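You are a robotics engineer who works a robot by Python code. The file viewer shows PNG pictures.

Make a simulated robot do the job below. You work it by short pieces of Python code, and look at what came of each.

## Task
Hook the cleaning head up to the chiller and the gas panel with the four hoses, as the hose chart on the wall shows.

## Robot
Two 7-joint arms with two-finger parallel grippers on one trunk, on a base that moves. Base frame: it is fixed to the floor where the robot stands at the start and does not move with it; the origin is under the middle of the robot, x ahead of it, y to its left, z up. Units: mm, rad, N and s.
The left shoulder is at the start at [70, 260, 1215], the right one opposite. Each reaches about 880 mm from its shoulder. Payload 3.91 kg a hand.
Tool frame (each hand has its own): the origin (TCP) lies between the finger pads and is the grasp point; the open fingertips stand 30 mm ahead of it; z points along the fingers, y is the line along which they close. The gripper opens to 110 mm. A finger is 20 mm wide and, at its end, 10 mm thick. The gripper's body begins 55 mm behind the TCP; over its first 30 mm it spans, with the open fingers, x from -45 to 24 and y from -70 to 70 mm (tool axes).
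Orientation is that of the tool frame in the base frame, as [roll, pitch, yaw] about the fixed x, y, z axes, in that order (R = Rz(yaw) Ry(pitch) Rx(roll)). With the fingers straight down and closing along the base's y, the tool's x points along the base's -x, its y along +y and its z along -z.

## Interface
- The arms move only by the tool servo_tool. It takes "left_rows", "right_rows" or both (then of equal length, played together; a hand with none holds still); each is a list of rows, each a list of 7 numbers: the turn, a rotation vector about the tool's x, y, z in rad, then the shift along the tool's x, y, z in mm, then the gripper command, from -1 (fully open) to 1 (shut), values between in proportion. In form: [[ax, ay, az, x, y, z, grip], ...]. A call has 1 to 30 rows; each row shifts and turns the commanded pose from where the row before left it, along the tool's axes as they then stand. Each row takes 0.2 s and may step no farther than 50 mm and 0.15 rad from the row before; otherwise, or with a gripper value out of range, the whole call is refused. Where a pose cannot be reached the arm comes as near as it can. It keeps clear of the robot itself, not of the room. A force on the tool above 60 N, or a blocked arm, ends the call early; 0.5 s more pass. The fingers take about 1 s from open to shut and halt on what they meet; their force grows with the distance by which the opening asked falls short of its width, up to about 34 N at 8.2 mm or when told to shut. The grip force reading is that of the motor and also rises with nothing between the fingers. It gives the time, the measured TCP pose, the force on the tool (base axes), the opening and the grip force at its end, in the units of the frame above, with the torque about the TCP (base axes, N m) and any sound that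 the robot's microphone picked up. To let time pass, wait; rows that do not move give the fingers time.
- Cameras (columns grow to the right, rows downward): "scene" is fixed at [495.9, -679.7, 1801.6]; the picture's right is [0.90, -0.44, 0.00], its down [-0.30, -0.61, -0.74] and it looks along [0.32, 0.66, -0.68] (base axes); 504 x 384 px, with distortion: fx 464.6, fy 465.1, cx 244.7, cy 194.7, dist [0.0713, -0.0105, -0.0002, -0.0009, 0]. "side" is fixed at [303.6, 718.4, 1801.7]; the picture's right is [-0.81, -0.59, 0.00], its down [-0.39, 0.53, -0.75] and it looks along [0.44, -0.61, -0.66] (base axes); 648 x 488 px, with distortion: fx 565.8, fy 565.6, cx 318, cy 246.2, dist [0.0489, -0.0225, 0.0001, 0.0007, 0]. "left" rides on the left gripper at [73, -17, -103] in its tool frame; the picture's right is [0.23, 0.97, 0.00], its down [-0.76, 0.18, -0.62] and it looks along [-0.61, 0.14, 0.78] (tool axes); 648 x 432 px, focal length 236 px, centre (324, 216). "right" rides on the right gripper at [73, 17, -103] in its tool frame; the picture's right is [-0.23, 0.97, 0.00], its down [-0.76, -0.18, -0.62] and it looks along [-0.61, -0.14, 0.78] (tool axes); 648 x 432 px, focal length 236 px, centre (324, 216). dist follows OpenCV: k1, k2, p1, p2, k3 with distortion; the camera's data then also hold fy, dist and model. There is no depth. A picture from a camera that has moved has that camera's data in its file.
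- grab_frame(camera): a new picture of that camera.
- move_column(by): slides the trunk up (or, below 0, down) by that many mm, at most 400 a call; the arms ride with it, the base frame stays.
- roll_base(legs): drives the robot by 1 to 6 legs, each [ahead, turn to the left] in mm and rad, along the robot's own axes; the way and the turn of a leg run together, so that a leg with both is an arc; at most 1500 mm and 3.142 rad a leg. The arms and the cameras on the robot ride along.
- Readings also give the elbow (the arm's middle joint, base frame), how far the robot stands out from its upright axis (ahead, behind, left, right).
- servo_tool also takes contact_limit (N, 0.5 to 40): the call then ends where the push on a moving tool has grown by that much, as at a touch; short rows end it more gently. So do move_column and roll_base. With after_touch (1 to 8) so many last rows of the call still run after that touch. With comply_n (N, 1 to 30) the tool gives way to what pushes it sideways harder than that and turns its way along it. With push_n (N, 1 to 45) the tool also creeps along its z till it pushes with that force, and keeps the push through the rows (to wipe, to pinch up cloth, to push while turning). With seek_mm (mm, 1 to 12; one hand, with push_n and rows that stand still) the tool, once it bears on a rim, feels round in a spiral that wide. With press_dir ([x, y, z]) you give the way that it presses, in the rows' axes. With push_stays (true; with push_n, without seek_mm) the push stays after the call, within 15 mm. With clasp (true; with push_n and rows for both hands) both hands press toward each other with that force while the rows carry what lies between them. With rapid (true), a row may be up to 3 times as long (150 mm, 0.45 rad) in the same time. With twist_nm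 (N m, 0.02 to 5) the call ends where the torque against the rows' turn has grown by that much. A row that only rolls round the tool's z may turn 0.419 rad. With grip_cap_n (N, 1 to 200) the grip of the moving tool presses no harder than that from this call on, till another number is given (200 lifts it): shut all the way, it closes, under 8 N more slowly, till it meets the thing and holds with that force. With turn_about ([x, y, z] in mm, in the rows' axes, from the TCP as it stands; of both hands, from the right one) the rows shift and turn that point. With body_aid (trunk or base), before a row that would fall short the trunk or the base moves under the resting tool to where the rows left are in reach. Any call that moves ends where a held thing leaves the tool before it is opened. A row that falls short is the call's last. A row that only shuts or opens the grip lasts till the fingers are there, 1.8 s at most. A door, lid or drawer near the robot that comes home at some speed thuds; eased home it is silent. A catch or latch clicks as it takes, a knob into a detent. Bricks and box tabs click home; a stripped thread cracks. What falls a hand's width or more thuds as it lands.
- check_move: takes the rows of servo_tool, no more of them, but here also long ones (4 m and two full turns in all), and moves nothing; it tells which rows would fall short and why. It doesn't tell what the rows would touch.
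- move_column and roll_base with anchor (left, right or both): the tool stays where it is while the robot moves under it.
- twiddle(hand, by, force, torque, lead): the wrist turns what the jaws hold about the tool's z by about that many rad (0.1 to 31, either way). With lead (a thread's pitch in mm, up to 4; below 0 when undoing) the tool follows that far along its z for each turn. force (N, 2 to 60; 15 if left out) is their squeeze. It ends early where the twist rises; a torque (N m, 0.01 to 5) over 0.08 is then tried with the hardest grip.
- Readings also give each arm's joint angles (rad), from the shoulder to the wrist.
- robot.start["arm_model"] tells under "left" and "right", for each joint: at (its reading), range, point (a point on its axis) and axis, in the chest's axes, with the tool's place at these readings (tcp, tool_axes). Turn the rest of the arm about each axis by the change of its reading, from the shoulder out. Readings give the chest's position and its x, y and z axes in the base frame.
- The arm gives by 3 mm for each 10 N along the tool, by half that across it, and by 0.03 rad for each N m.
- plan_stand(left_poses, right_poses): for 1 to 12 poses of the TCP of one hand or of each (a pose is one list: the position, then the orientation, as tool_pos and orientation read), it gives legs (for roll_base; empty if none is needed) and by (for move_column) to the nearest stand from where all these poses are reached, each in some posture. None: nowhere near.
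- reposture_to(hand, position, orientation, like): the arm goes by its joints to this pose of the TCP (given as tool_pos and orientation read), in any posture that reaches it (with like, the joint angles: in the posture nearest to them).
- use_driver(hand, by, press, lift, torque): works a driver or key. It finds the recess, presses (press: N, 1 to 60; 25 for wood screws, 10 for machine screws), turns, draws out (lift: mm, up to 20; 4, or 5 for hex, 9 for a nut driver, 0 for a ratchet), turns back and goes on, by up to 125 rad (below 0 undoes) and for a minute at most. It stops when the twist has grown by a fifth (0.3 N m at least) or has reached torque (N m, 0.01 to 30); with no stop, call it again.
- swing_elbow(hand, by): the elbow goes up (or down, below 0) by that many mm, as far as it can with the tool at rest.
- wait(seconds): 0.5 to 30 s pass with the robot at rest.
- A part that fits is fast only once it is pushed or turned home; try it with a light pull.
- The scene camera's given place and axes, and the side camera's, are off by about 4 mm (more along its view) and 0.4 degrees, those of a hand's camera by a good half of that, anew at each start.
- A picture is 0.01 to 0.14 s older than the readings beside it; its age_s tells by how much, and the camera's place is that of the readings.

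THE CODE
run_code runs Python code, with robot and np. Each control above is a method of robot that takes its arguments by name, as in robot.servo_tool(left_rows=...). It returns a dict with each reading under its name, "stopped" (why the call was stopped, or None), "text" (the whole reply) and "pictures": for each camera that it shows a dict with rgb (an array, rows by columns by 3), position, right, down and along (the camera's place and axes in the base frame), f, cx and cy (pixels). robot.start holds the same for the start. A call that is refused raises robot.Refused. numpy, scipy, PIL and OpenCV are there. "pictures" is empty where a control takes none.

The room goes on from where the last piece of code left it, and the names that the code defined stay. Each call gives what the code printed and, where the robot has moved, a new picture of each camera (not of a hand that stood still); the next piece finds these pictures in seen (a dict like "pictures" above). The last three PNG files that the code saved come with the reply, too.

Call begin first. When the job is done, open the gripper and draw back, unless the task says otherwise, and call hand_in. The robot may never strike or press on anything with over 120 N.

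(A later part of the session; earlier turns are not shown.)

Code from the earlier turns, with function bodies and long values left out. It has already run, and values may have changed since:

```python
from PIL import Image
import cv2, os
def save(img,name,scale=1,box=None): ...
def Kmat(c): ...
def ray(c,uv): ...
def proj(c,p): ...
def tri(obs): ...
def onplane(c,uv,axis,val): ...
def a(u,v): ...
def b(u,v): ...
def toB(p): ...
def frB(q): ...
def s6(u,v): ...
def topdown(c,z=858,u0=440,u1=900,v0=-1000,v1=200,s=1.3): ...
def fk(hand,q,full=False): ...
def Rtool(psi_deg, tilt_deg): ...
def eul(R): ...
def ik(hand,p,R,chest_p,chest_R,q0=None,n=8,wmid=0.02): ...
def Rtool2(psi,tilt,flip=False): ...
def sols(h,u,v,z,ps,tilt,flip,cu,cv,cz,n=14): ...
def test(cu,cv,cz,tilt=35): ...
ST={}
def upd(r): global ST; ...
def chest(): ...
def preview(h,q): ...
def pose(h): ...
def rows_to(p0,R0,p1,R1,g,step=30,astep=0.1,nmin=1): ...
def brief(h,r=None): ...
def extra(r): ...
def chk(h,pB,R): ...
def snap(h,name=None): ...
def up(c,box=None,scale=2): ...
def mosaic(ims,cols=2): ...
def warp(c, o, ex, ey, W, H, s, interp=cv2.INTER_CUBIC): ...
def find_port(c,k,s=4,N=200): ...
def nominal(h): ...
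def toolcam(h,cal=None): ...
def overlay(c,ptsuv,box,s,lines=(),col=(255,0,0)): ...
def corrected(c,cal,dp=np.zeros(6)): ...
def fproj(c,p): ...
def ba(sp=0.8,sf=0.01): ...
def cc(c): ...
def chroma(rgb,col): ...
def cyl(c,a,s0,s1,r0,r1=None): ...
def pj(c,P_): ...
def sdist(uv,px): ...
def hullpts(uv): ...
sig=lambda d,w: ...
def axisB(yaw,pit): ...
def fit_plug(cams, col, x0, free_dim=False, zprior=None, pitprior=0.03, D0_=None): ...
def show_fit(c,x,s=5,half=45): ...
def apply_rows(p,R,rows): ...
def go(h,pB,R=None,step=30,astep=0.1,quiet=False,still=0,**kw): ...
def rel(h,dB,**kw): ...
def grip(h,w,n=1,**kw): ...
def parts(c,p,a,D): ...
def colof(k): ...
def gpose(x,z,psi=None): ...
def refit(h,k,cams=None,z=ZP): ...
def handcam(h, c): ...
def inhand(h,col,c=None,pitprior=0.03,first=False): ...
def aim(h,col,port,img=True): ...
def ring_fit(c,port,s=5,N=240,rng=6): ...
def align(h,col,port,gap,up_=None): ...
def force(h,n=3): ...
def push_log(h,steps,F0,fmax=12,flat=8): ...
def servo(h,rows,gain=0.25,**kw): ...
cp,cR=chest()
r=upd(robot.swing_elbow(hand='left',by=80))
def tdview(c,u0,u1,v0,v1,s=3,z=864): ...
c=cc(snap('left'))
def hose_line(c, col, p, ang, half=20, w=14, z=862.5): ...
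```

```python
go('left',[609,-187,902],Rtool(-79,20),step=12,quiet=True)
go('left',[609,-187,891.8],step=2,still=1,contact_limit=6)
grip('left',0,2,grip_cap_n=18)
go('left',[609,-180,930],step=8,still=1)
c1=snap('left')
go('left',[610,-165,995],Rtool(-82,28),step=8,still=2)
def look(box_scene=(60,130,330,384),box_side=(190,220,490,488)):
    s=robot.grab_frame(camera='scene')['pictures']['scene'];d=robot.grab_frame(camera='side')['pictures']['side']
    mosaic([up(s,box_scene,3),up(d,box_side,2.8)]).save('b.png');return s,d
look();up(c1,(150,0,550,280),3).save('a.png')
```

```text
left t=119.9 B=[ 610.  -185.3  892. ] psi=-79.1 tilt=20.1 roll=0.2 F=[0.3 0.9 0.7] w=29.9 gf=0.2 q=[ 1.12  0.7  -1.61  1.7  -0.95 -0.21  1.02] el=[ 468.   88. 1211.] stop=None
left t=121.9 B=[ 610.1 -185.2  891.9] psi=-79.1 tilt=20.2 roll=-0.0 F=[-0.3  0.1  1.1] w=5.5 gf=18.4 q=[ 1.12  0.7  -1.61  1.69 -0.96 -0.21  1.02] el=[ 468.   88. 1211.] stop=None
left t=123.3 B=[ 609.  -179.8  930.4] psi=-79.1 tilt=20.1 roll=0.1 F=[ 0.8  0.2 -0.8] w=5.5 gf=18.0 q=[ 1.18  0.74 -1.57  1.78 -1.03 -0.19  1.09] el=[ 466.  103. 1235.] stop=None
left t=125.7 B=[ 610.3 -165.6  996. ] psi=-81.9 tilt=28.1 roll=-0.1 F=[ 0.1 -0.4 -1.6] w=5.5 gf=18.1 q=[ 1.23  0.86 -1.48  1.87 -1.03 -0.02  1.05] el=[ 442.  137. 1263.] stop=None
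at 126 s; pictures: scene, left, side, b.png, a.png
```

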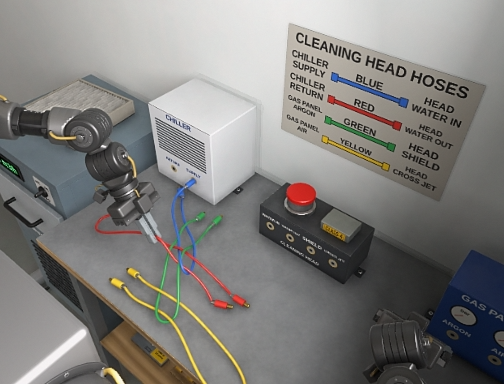

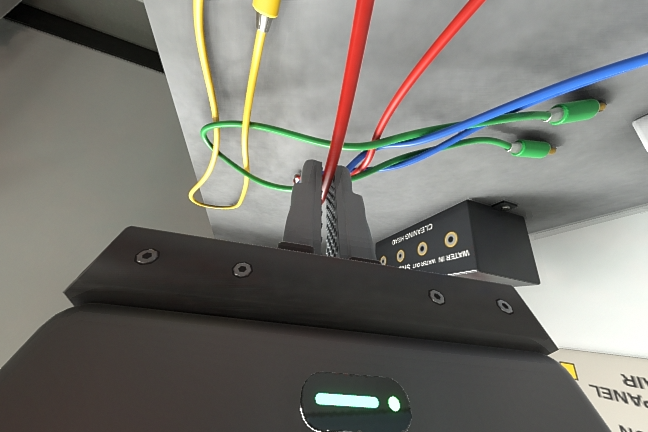

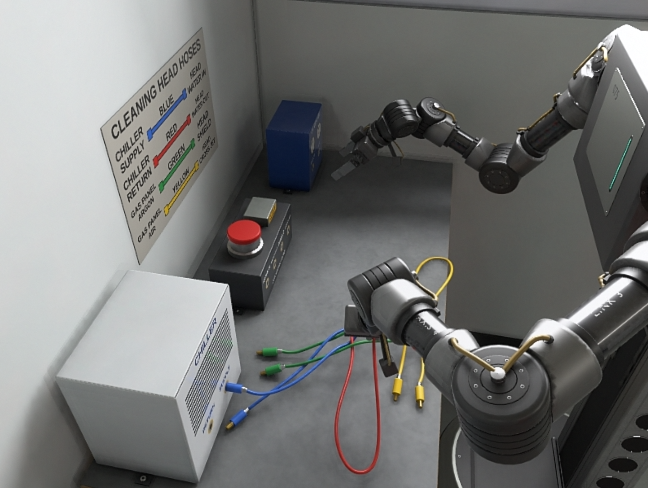

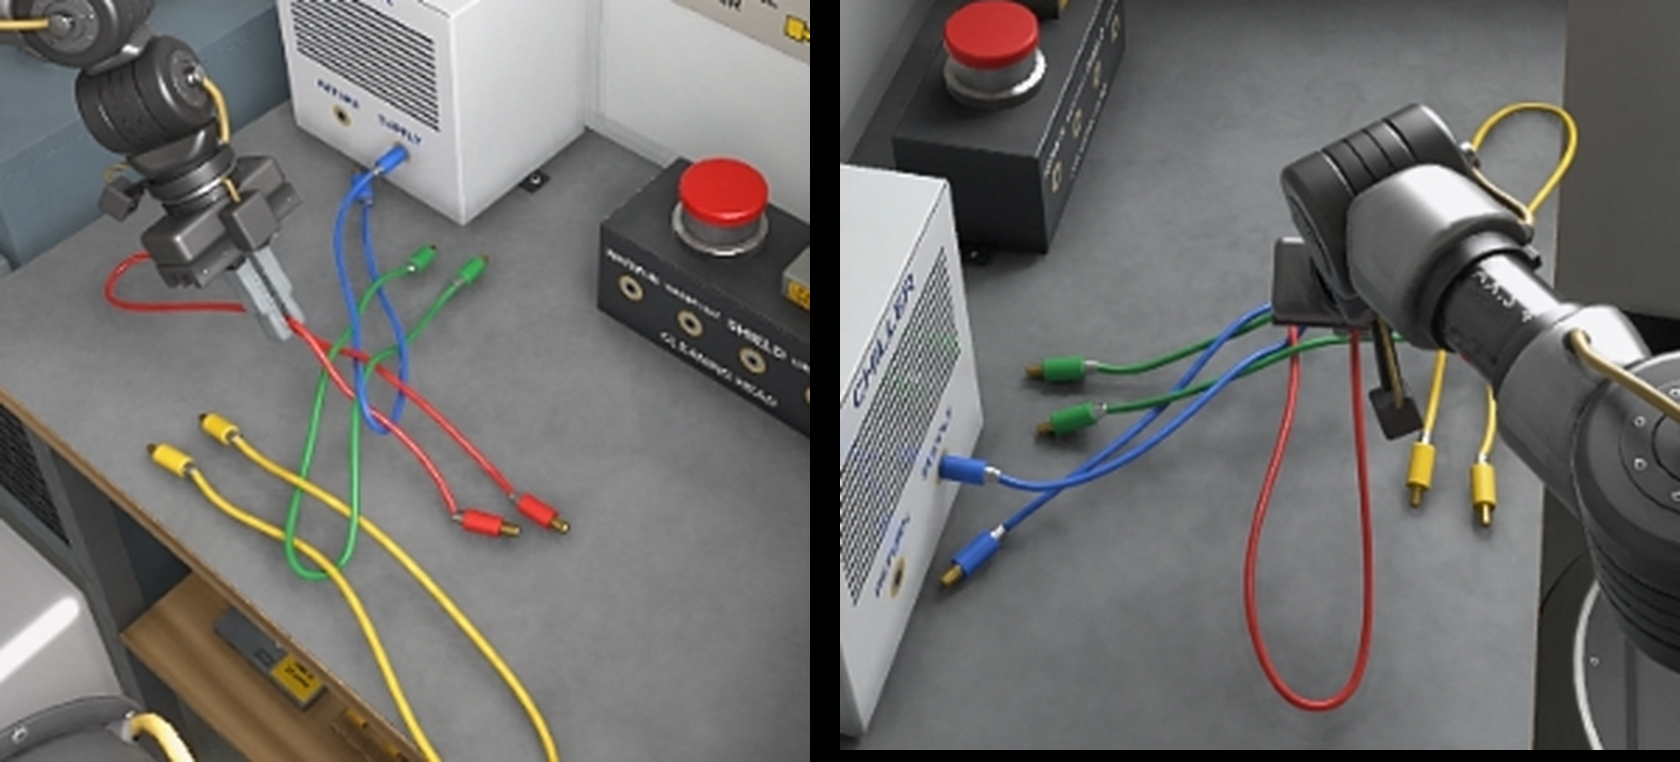

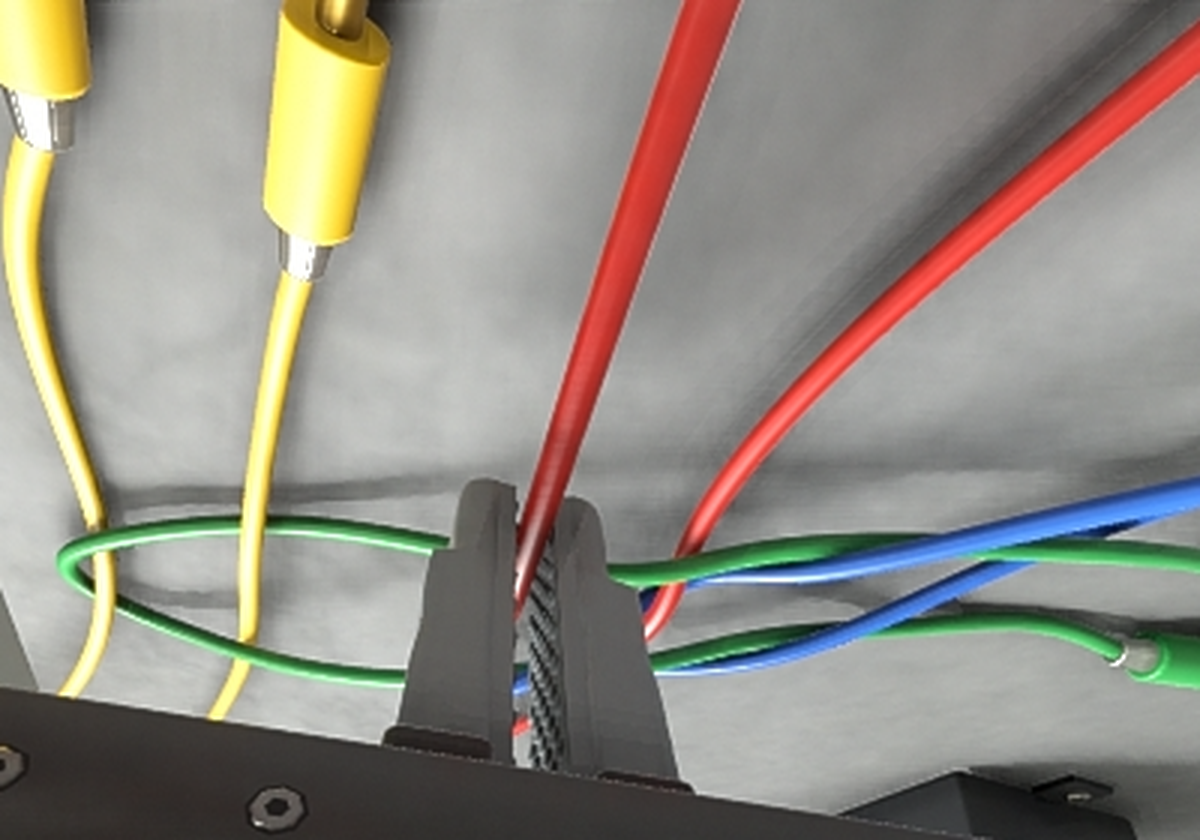

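```python
go('left',[612,-160,1065],Rtool(-82,12),step=8,astep=0.04,still=3)
look();
```

```text
left t=128.5 B=[ 612.2 -160.1 1064.6] psi=-81.8 tilt=11.9 roll=-0.1 F=[ 0.3  0.3 -2.2] w=5.5 gf=17.5 q=[ 1.57  0.73 -1.66  1.95 -1.29  0.01  1.35] el=[ 494.  102. 1346.] stop=None
at 129 s; pictures: scene, left, side, b.png
```

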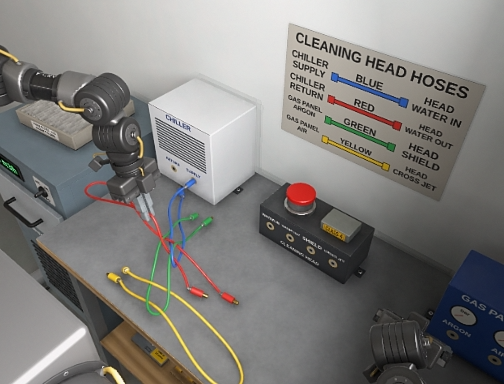

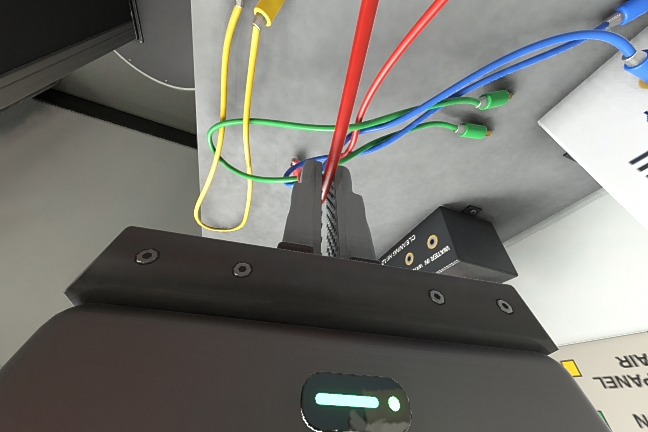

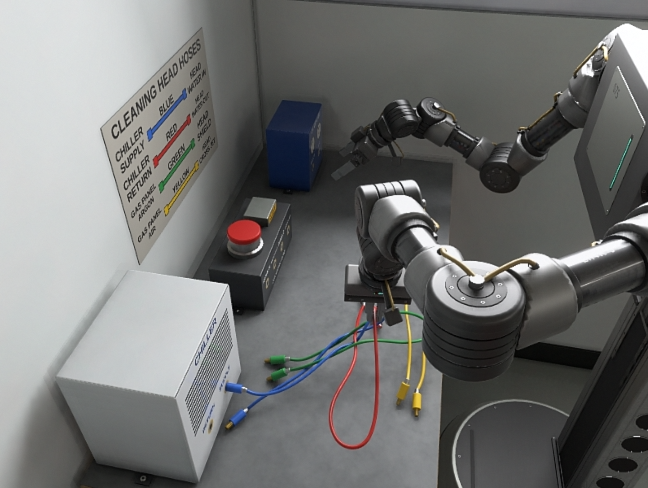

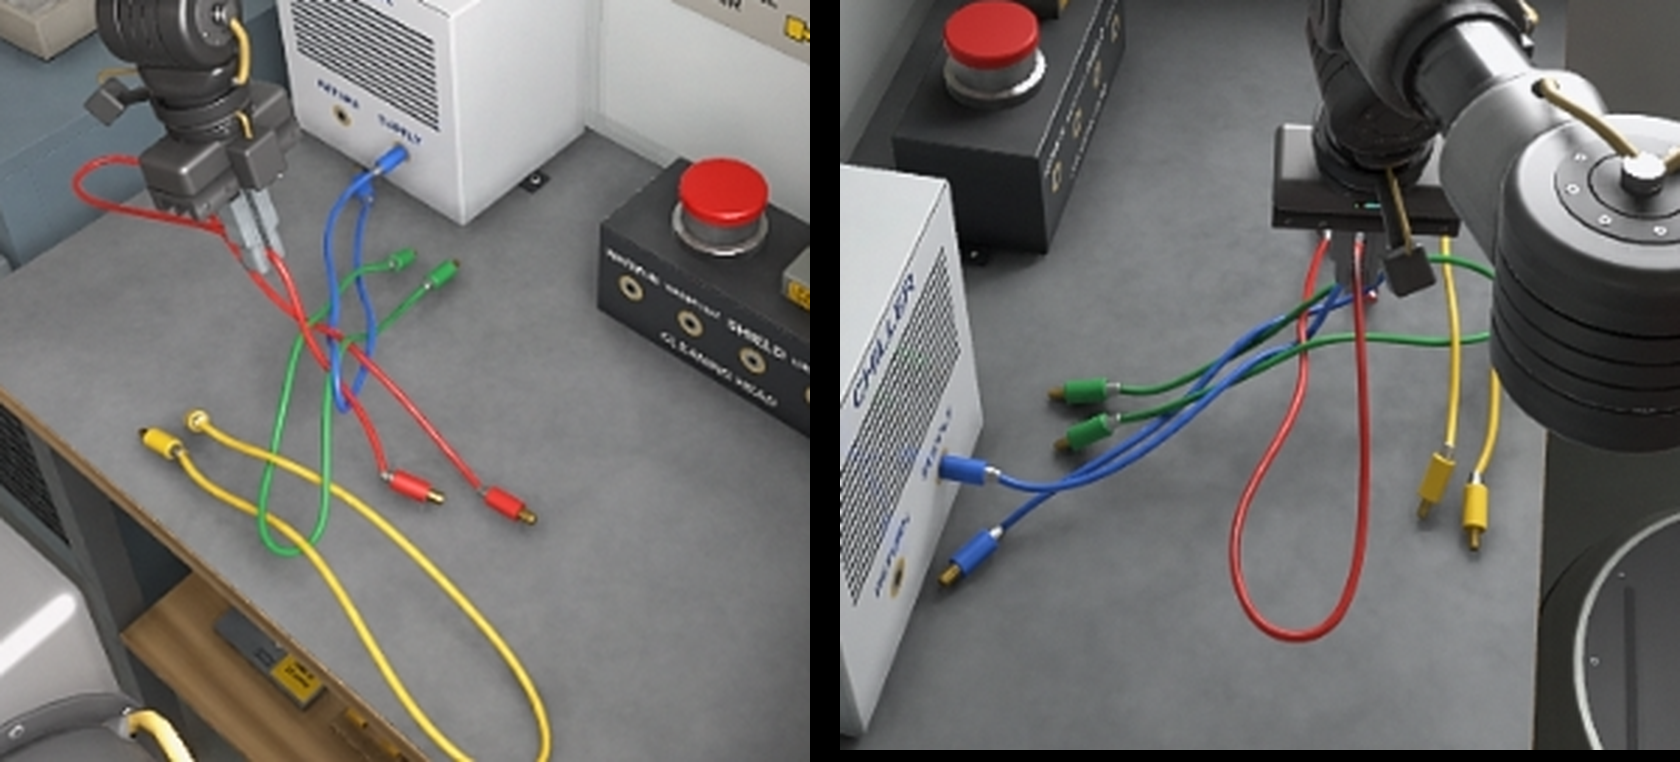

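```python
go('left',[625,-130,980],Rtool(-84,16),step=8,astep=0.04,quiet=True)
go('left',[630,-105,905],Rtool(-86,20),step=8,astep=0.04,still=3)
s,d=look();
def tds(u0=440,u1=880,v0=-700,v1=170,s_=1.7):
    s=robot.grab_frame(camera='scene')['pictures']['scene'];d=robot.grab_frame(camera='side')['pictures']['side']
    mosaic([tdview(s,u0,u1,v0,v1,s_,858),tdview(d,u0,u1,v0,v1,s_,858)],1).save('c.png');return s,d
tds();
```

```text
left t=134.7 B=[ 628.9 -104.9  905.6] psi=-85.9 tilt=20.1 roll=0.2 F=[-1.  -0.6 -0.1] w=5.5 gf=17.6 q=[ 1.25  0.8  -1.75  1.58 -0.91  0.02  0.78] el=[ 455.  121. 1253.] stop=None
at 135 s; pictures: scene, left, side, b.png, c.png
```

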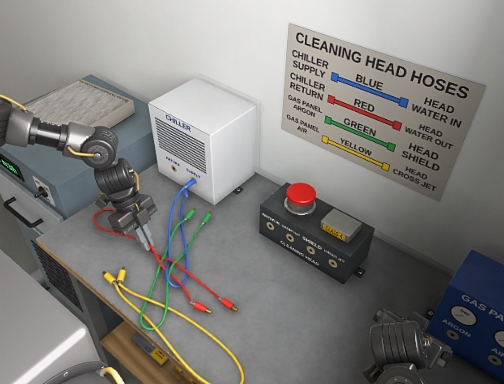

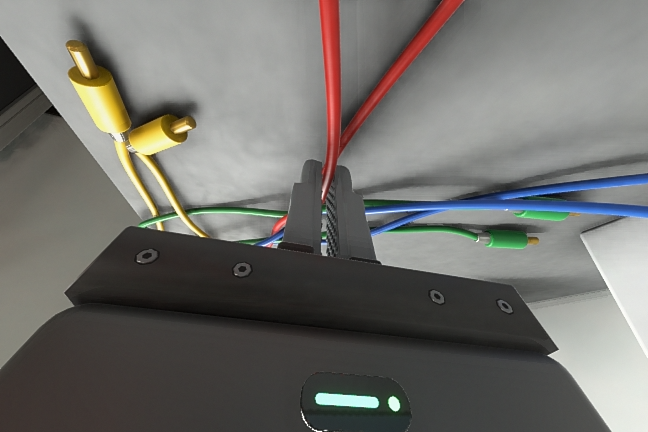

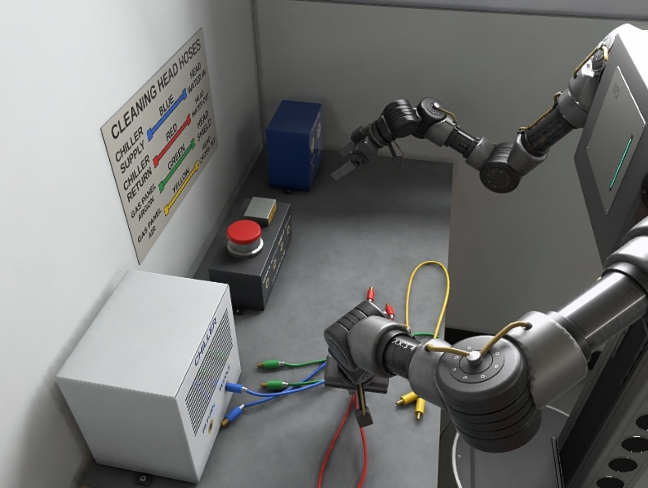

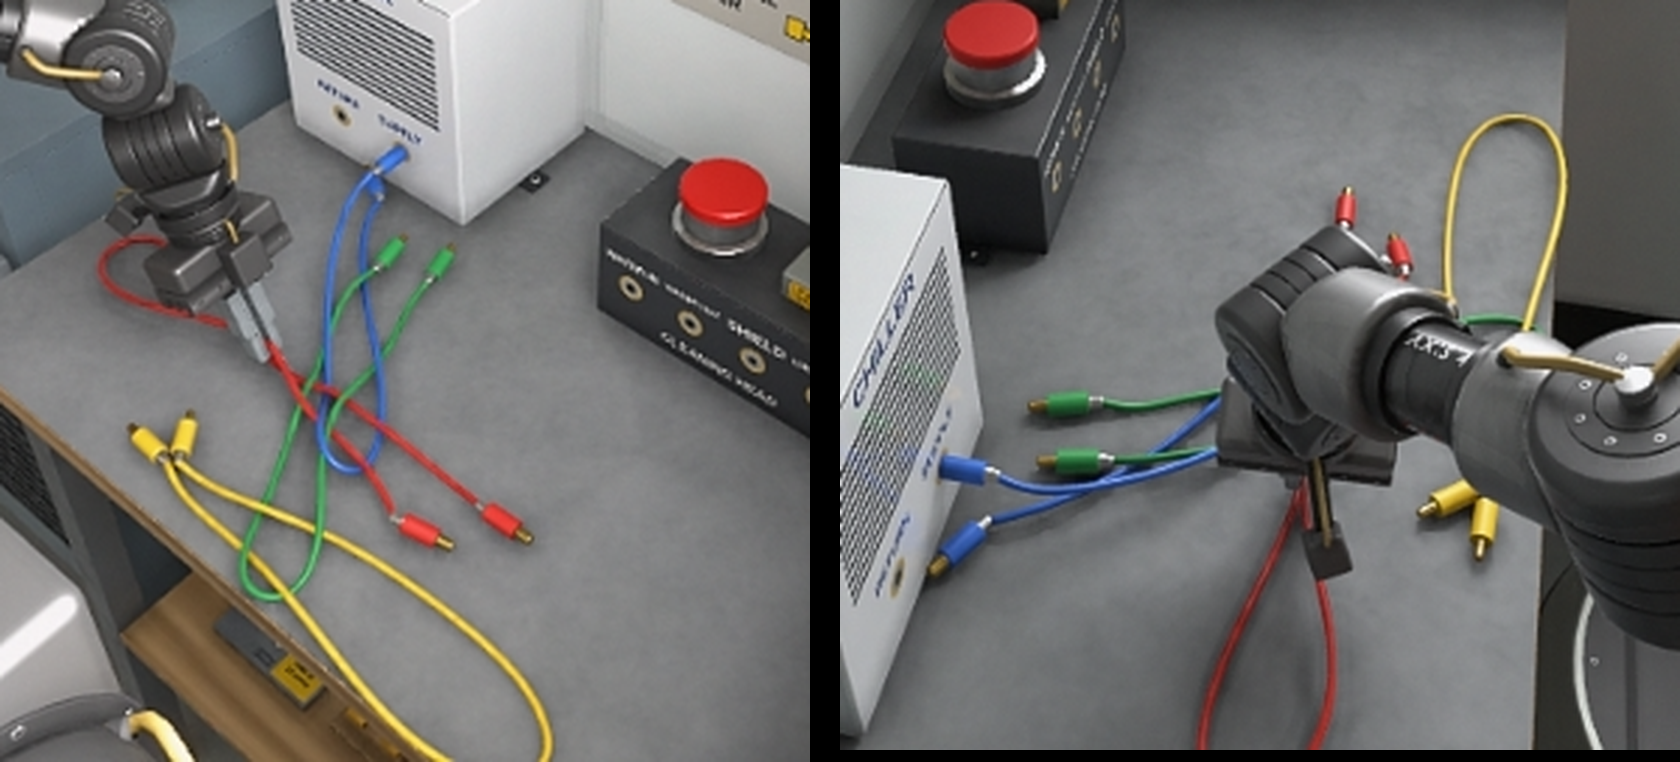

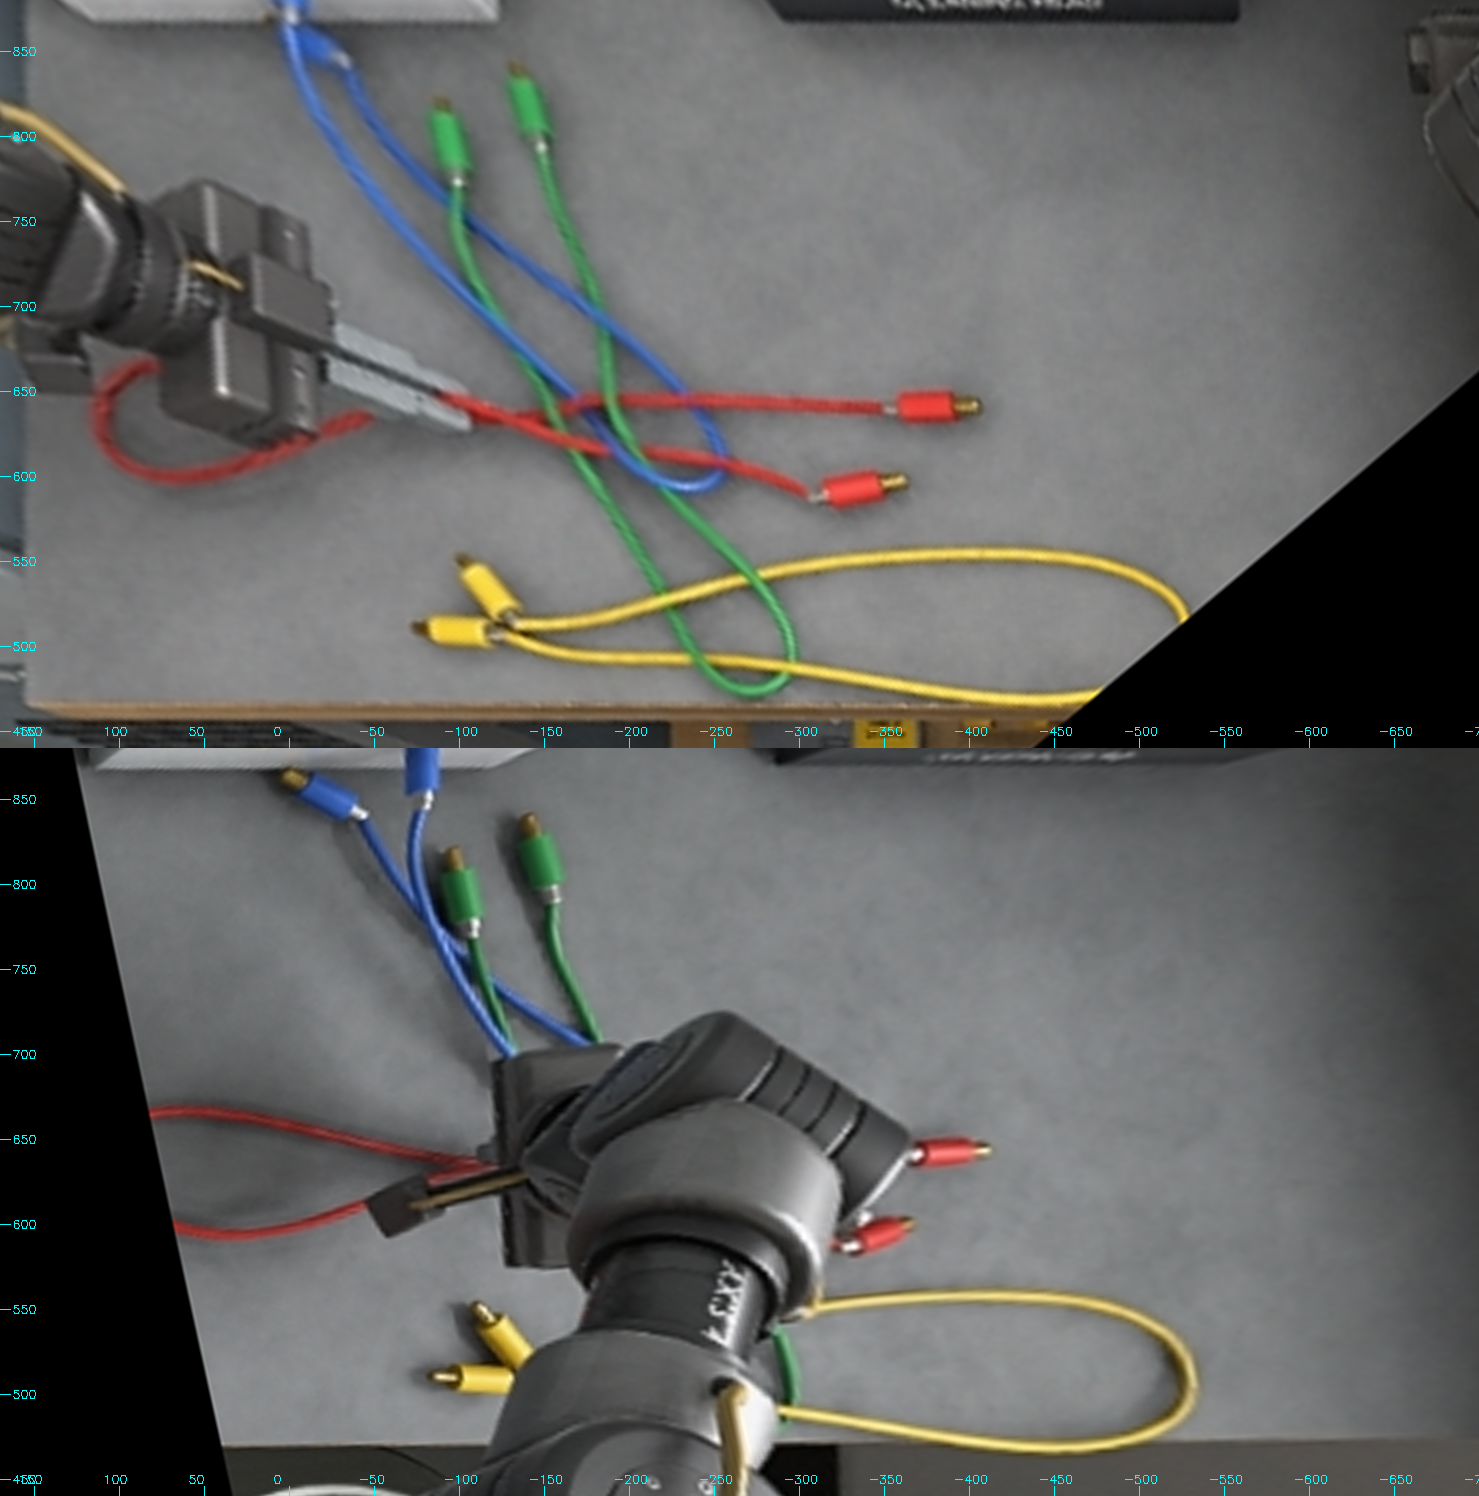

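```python
go('left',[606,-105,903],Rtool(-88,20),step=8,quiet=True)
go('left',[606,-105,894],step=3,contact_limit=5,quiet=True)
grip('left',24)
rel('left',[0,0,70],step=15,quiet=True)
go('left',[690,-140,985],Rtool(-30,30),astep=0.09)
go('left',[705,-165,965],Rtool(50,25),astep=0.09,still=2)
c=cc(snap('left'));tdview(c,600,870,-280,20,4).save('a.png');tds();
```

```text
left t=137.4 B=[ 607.3 -104.9  894.1] psi=-88.0 tilt=20.2 roll=-0.0 F=[ 1.  -0.7  0.4] w=24.2 gf=0.1 q=[ 1.21  0.83 -1.75  1.63 -0.89 -0.01  0.75] el=[ 449.  132. 1250.] stop=None
left t=141.7 B=[ 690.9 -141.   984.4] psi=-29.8 tilt=29.8 roll=-0.1 F=[ 1.5  0.7 -0.4] w=24.2 gf=0.1 q=[ 1.25  0.83 -1.58  1.82 -0.86 -0.44  1.82] el=[ 451.  124. 1262.] stop=None
  >> left hand out of reach, approached as far as the arm can: row 11 (row 11: joint 5, 7 at its end (1 is at the shoulder); short by 3.0 mm and 0.087 rad)
left t=144.3 B=[ 700.2 -154.3  971.5] psi=20.1 tilt=26.7 roll=-0.8 F=[-0.2  0.8  0.2] w=24.2 gf=0.0 q=[ 1.21  0.52 -1.46  1.68 -1.45 -0.78  3.  ] el=[ 514.   33. 1233.] stop=None
at 144 s; pictures: scene, left, side, a.png, c.png
```

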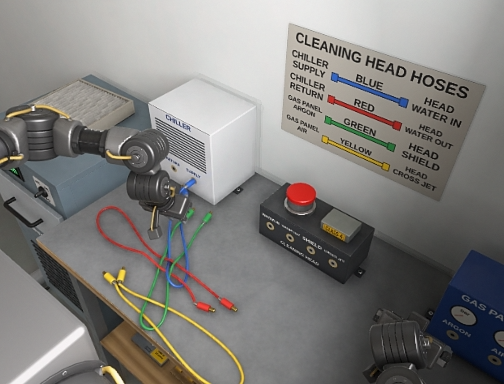

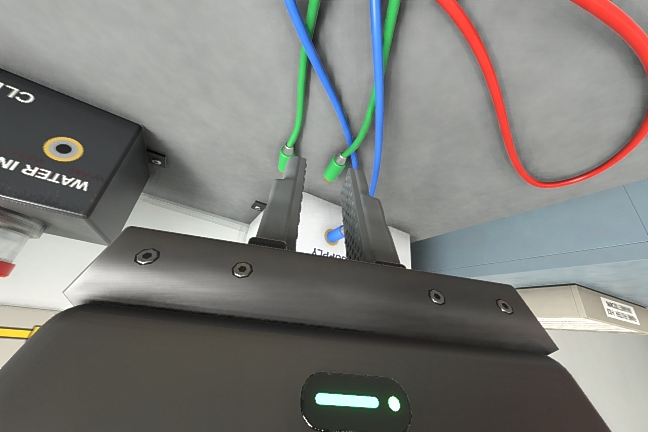

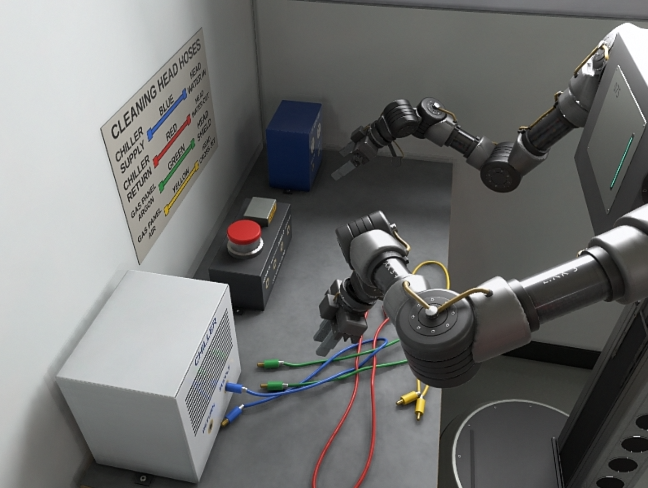

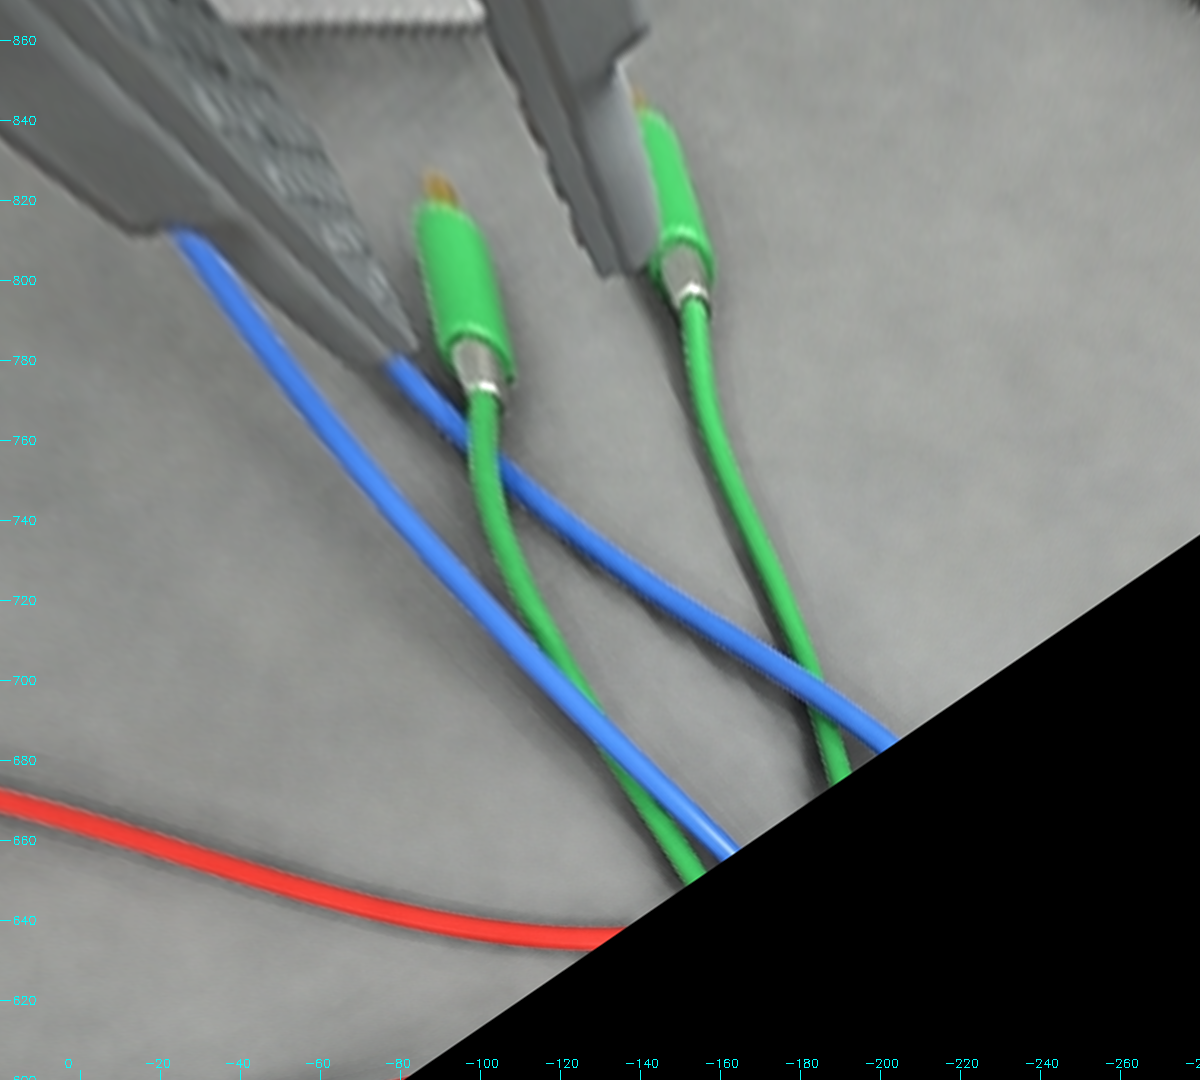

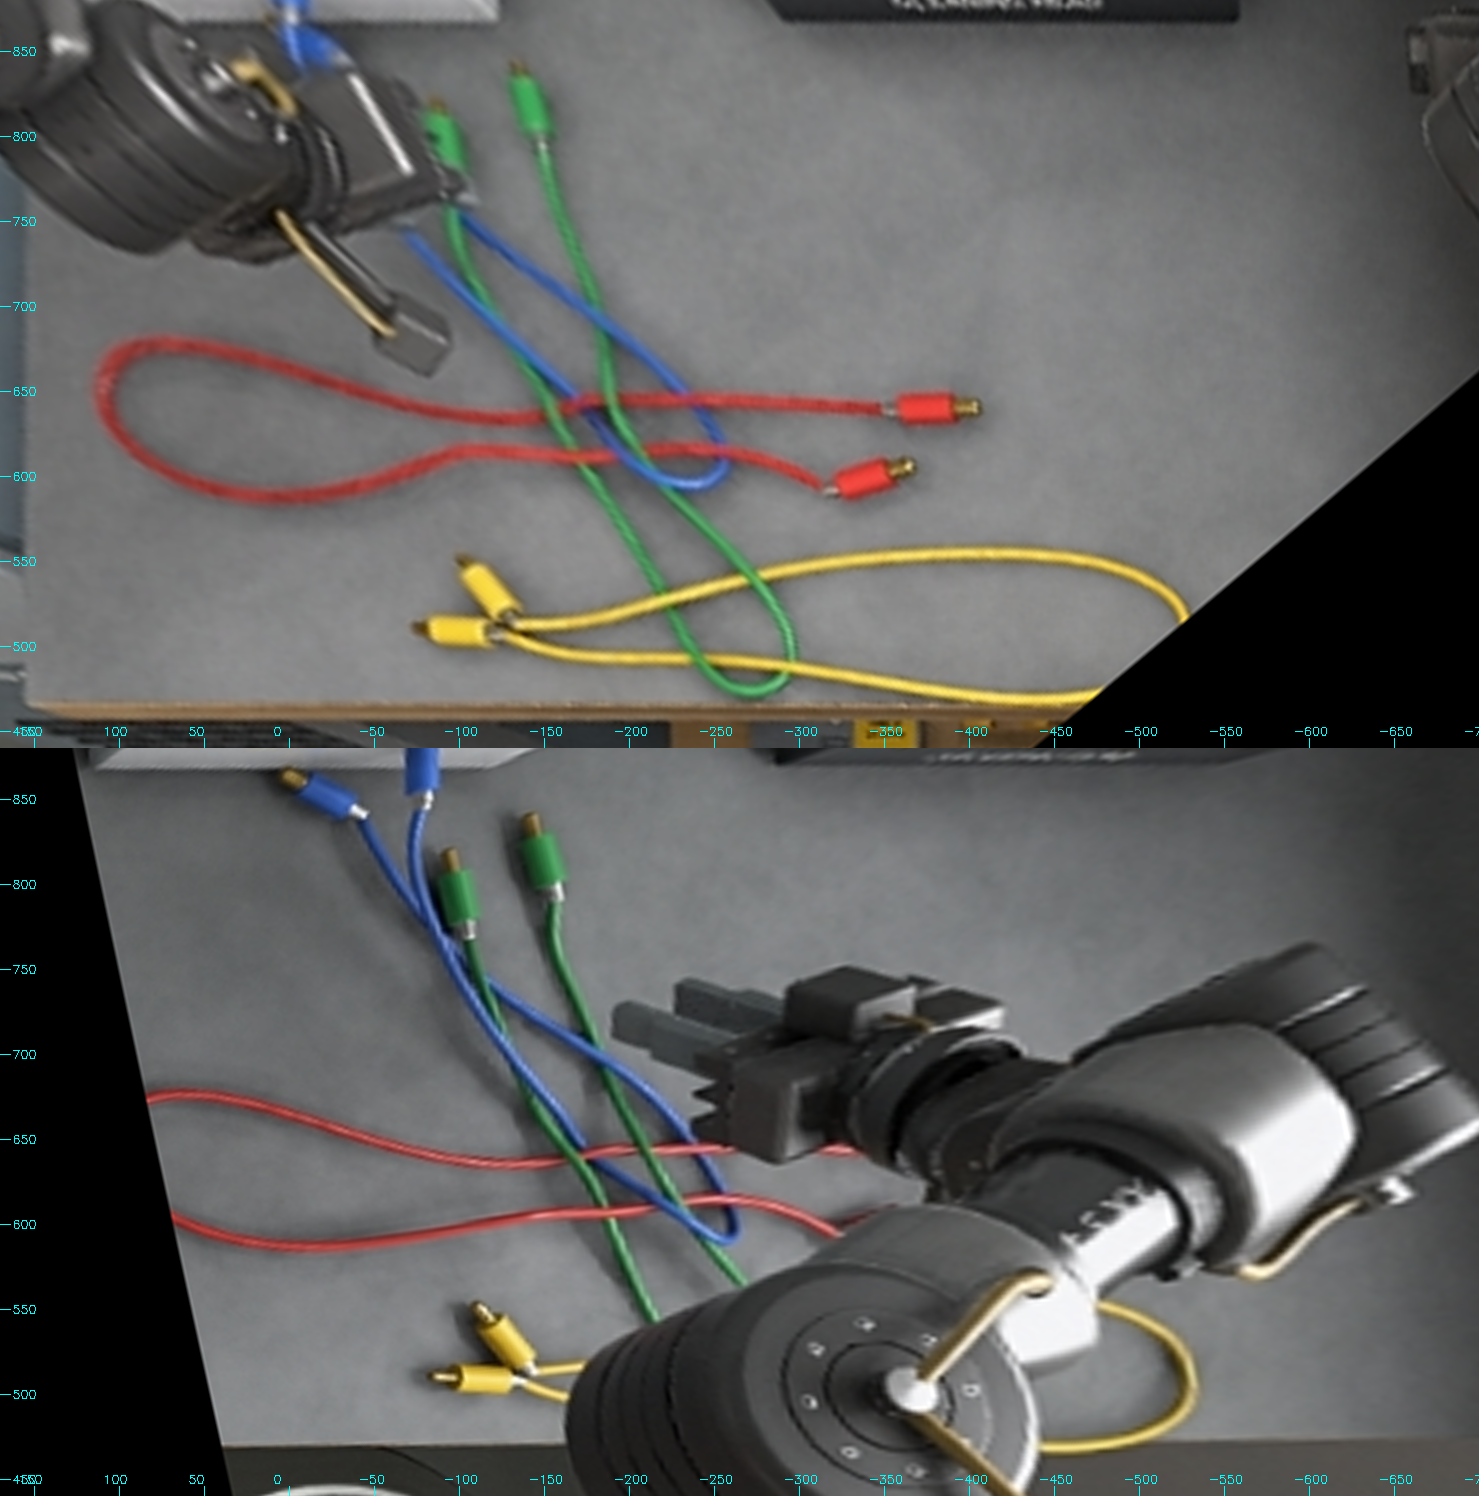

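```python
def swing(h,by):
    r=upd(robot.swing_elbow(hand=h,by=float(by)));extra(r);brief(h)
go('left',[720,-150,965],Rtool(5,30),quiet=True)
swing('left',-170)
go('left',[716,-152,930],Rtool(55,25),astep=0.09,still=2)
c=cc(snap('left'));tdview(c,640,840,-240,-40,5).save('a.png')
q,an=hose_line(c,'blue',[722,-144],58,half=12,w=12,z=865)
```

```text
>> left hand out of reach, approached as far as the arm can: row 1
left t=146.6 B=[ 721.  -151.3  966. ] psi=4.9 tilt=30.0 roll=-0.1 F=[-0.   0.2 -0.4] w=24.2 gf=0.1 q=[ 0.84  0.51 -0.84  1.64 -1.45 -1.02  2.29] el=[ 461.   34. 1137.] stop=None
  >> left hand out of reach, approached as far as the arm can: row 6 (row 6: joint 5, 7 at its end (1 is at the shoulder); short by 2.0 mm and 0.087 rad)
left t=148.2 B=[ 721.  -151.1  946.8] psi=28.7 tilt=27.3 roll=-0.6 F=[-1.2  0.2 -0.2] w=24.2 gf=0.1 q=[ 1.13  0.45 -1.37  1.5  -1.46 -0.86  3.  ] el=[ 514.   11. 1206.] stop=None
hose [ 722.489 -144.306  865.   ] 55.4 rows 1.0 width 6.6
at 148 s; pictures: scene, left, side, a.png
```

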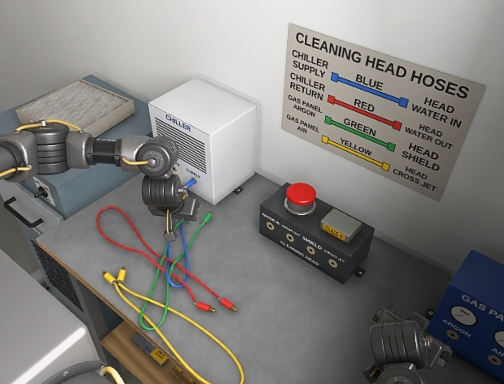

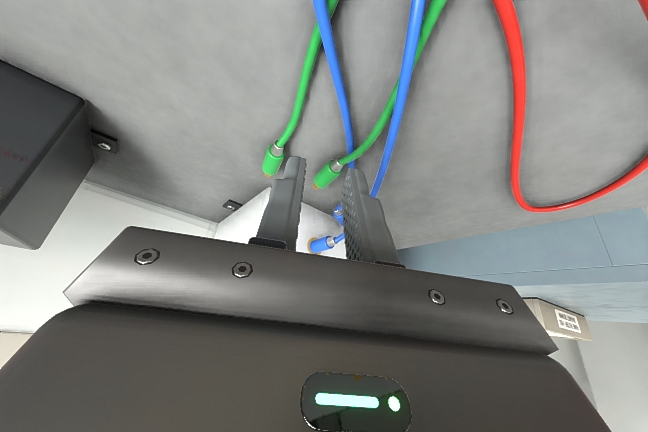

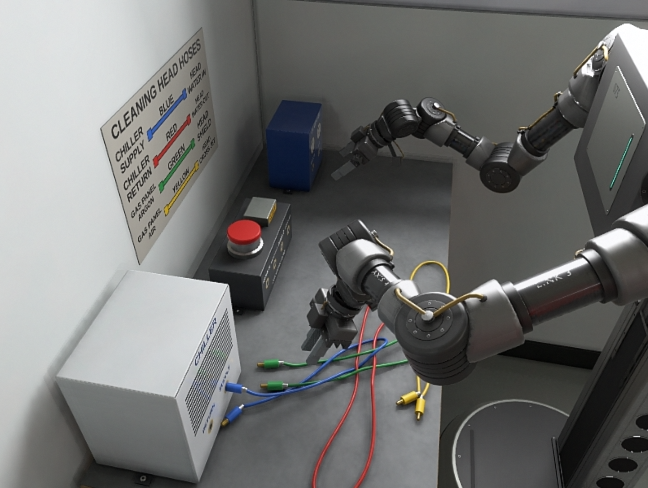

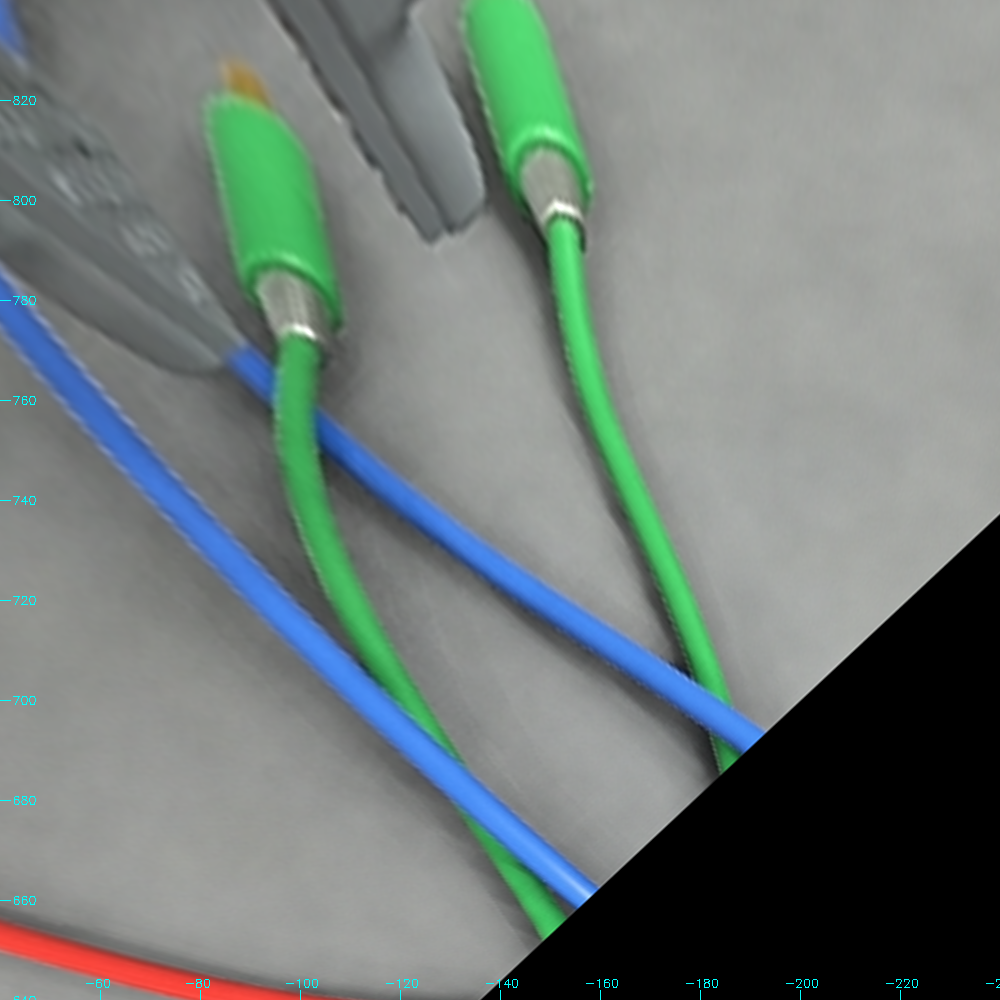

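```python
go('left',[745,-160,1000],Rtool(-8,48))
swing('left',-200)
go('left',[716,-152,935],Rtool(55,28),astep=0.09,still=2)
```

```text
left t=150.4 B=[ 743.1 -159.5 1000.3] psi=-8.0 tilt=48.3 roll=0.0 F=[-0.3  0.5 -0.1] w=24.2 gf=0.1 q=[ 1.17  0.76 -1.59  1.84 -0.51 -0.89  1.93] el=[ 461.  109. 1230.] stop=None
left t=152.7 B=[ 742.6 -159.3  999.3] psi=-8.0 tilt=48.2 roll=-0.1 F=[ 0.6 -0.5 -0.1] w=24.2 gf=0.0 q=[ 0.4   0.37 -0.29  1.83 -0.76 -1.13  1.05] el=[ 360.   -4. 1032.] stop=None
left t=155.7 B=[ 716.7 -150.9  935.5] psi=55.3 tilt=28.1 roll=-0.0 F=[ 0.   0.  -0.5] w=24.2 gf=0.1 q=[ 0.54  0.21 -0.56  1.53 -0.17 -1.82  1.55] el=[ 407.  -69. 1042.] stop=None
at 156 s; pictures: scene, left, side
```

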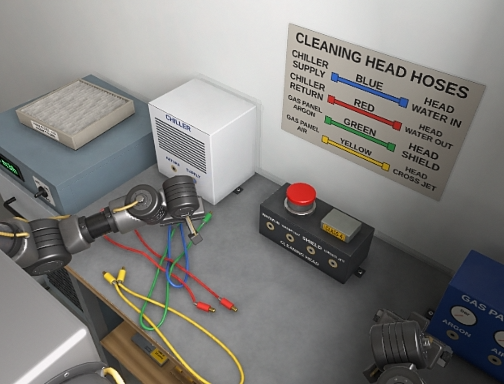

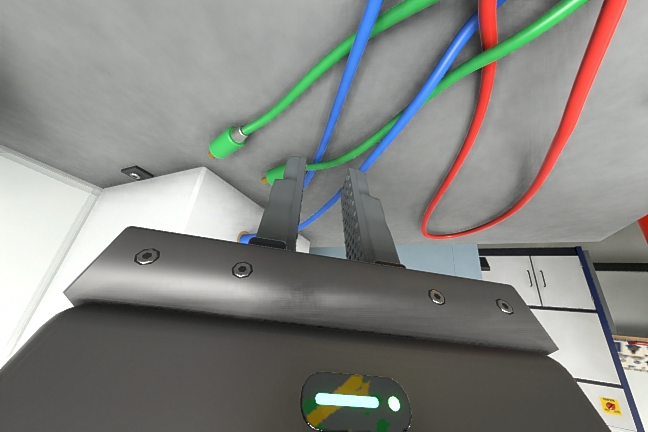

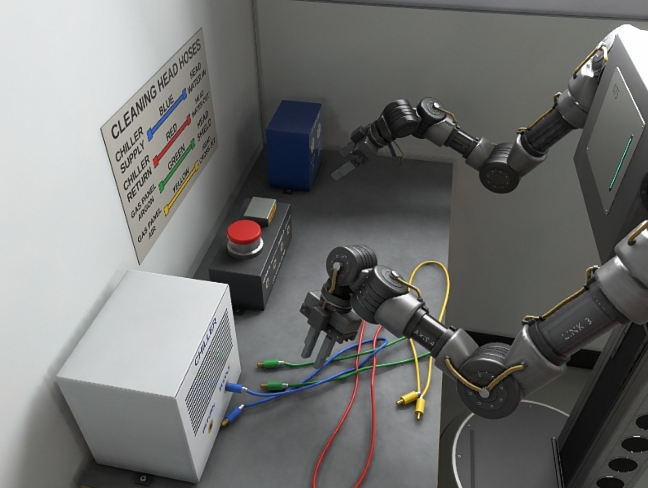

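```python
grip('left',20)
go('left',[719.5,-147.5,903],Rtool(55,28),step=12,quiet=True)
go('left',[719.5,-147.5,891.8],step=2,still=1,contact_limit=6)
grip('left',0,2,grip_cap_n=18)
go('left',[712,-185,915],Rtool(50,28),step=8,quiet=True)
go('left',[716,-250,925],Rtool(35,30),step=8,still=2,contact_limit=8)
look();
```

```text
left t=156.3 B=[ 716.7 -150.8  935.3] psi=55.3 tilt=28.1 roll=-0.0 F=[ 0.3 -0.7  0.1] w=20.4 gf=0.0 q=[ 0.54  0.21 -0.56  1.53 -0.17 -1.82  1.55] el=[ 407.  -69. 1042.] stop=None
left t=159.0 B=[ 717.9 -147.1  890.6] psi=55.3 tilt=28.1 roll=0.1 F=[-0.1  1.2  0.3] w=20.4 gf=0.1 q=[ 0.52  0.23 -0.62  1.43 -0.15 -1.7   1.59] el=[ 400.  -61. 1039.] stop=None
left t=160.7 B=[ 717.8 -147.3  890.5] psi=54.9 tilt=28.2 roll=0.2 F=[-0.  -0.1  0.5] w=5.5 gf=17.9 q=[ 0.52  0.23 -0.62  1.43 -0.15 -1.69  1.58] el=[ 401.  -62. 1041.] stop=None
left t=165.3 B=[ 717.  -251.2  925.2] psi=35.3 tilt=29.7 roll=-0.0 F=[ 1.2  0.1 -0.6] w=5.5 gf=18.6 q=[ 0.56  0.14 -0.74  1.52 -0.23 -1.7   1.47] el=[ 412.  -97. 1043.] stop=None
at 165 s; pictures: scene, left, side, b.png
```

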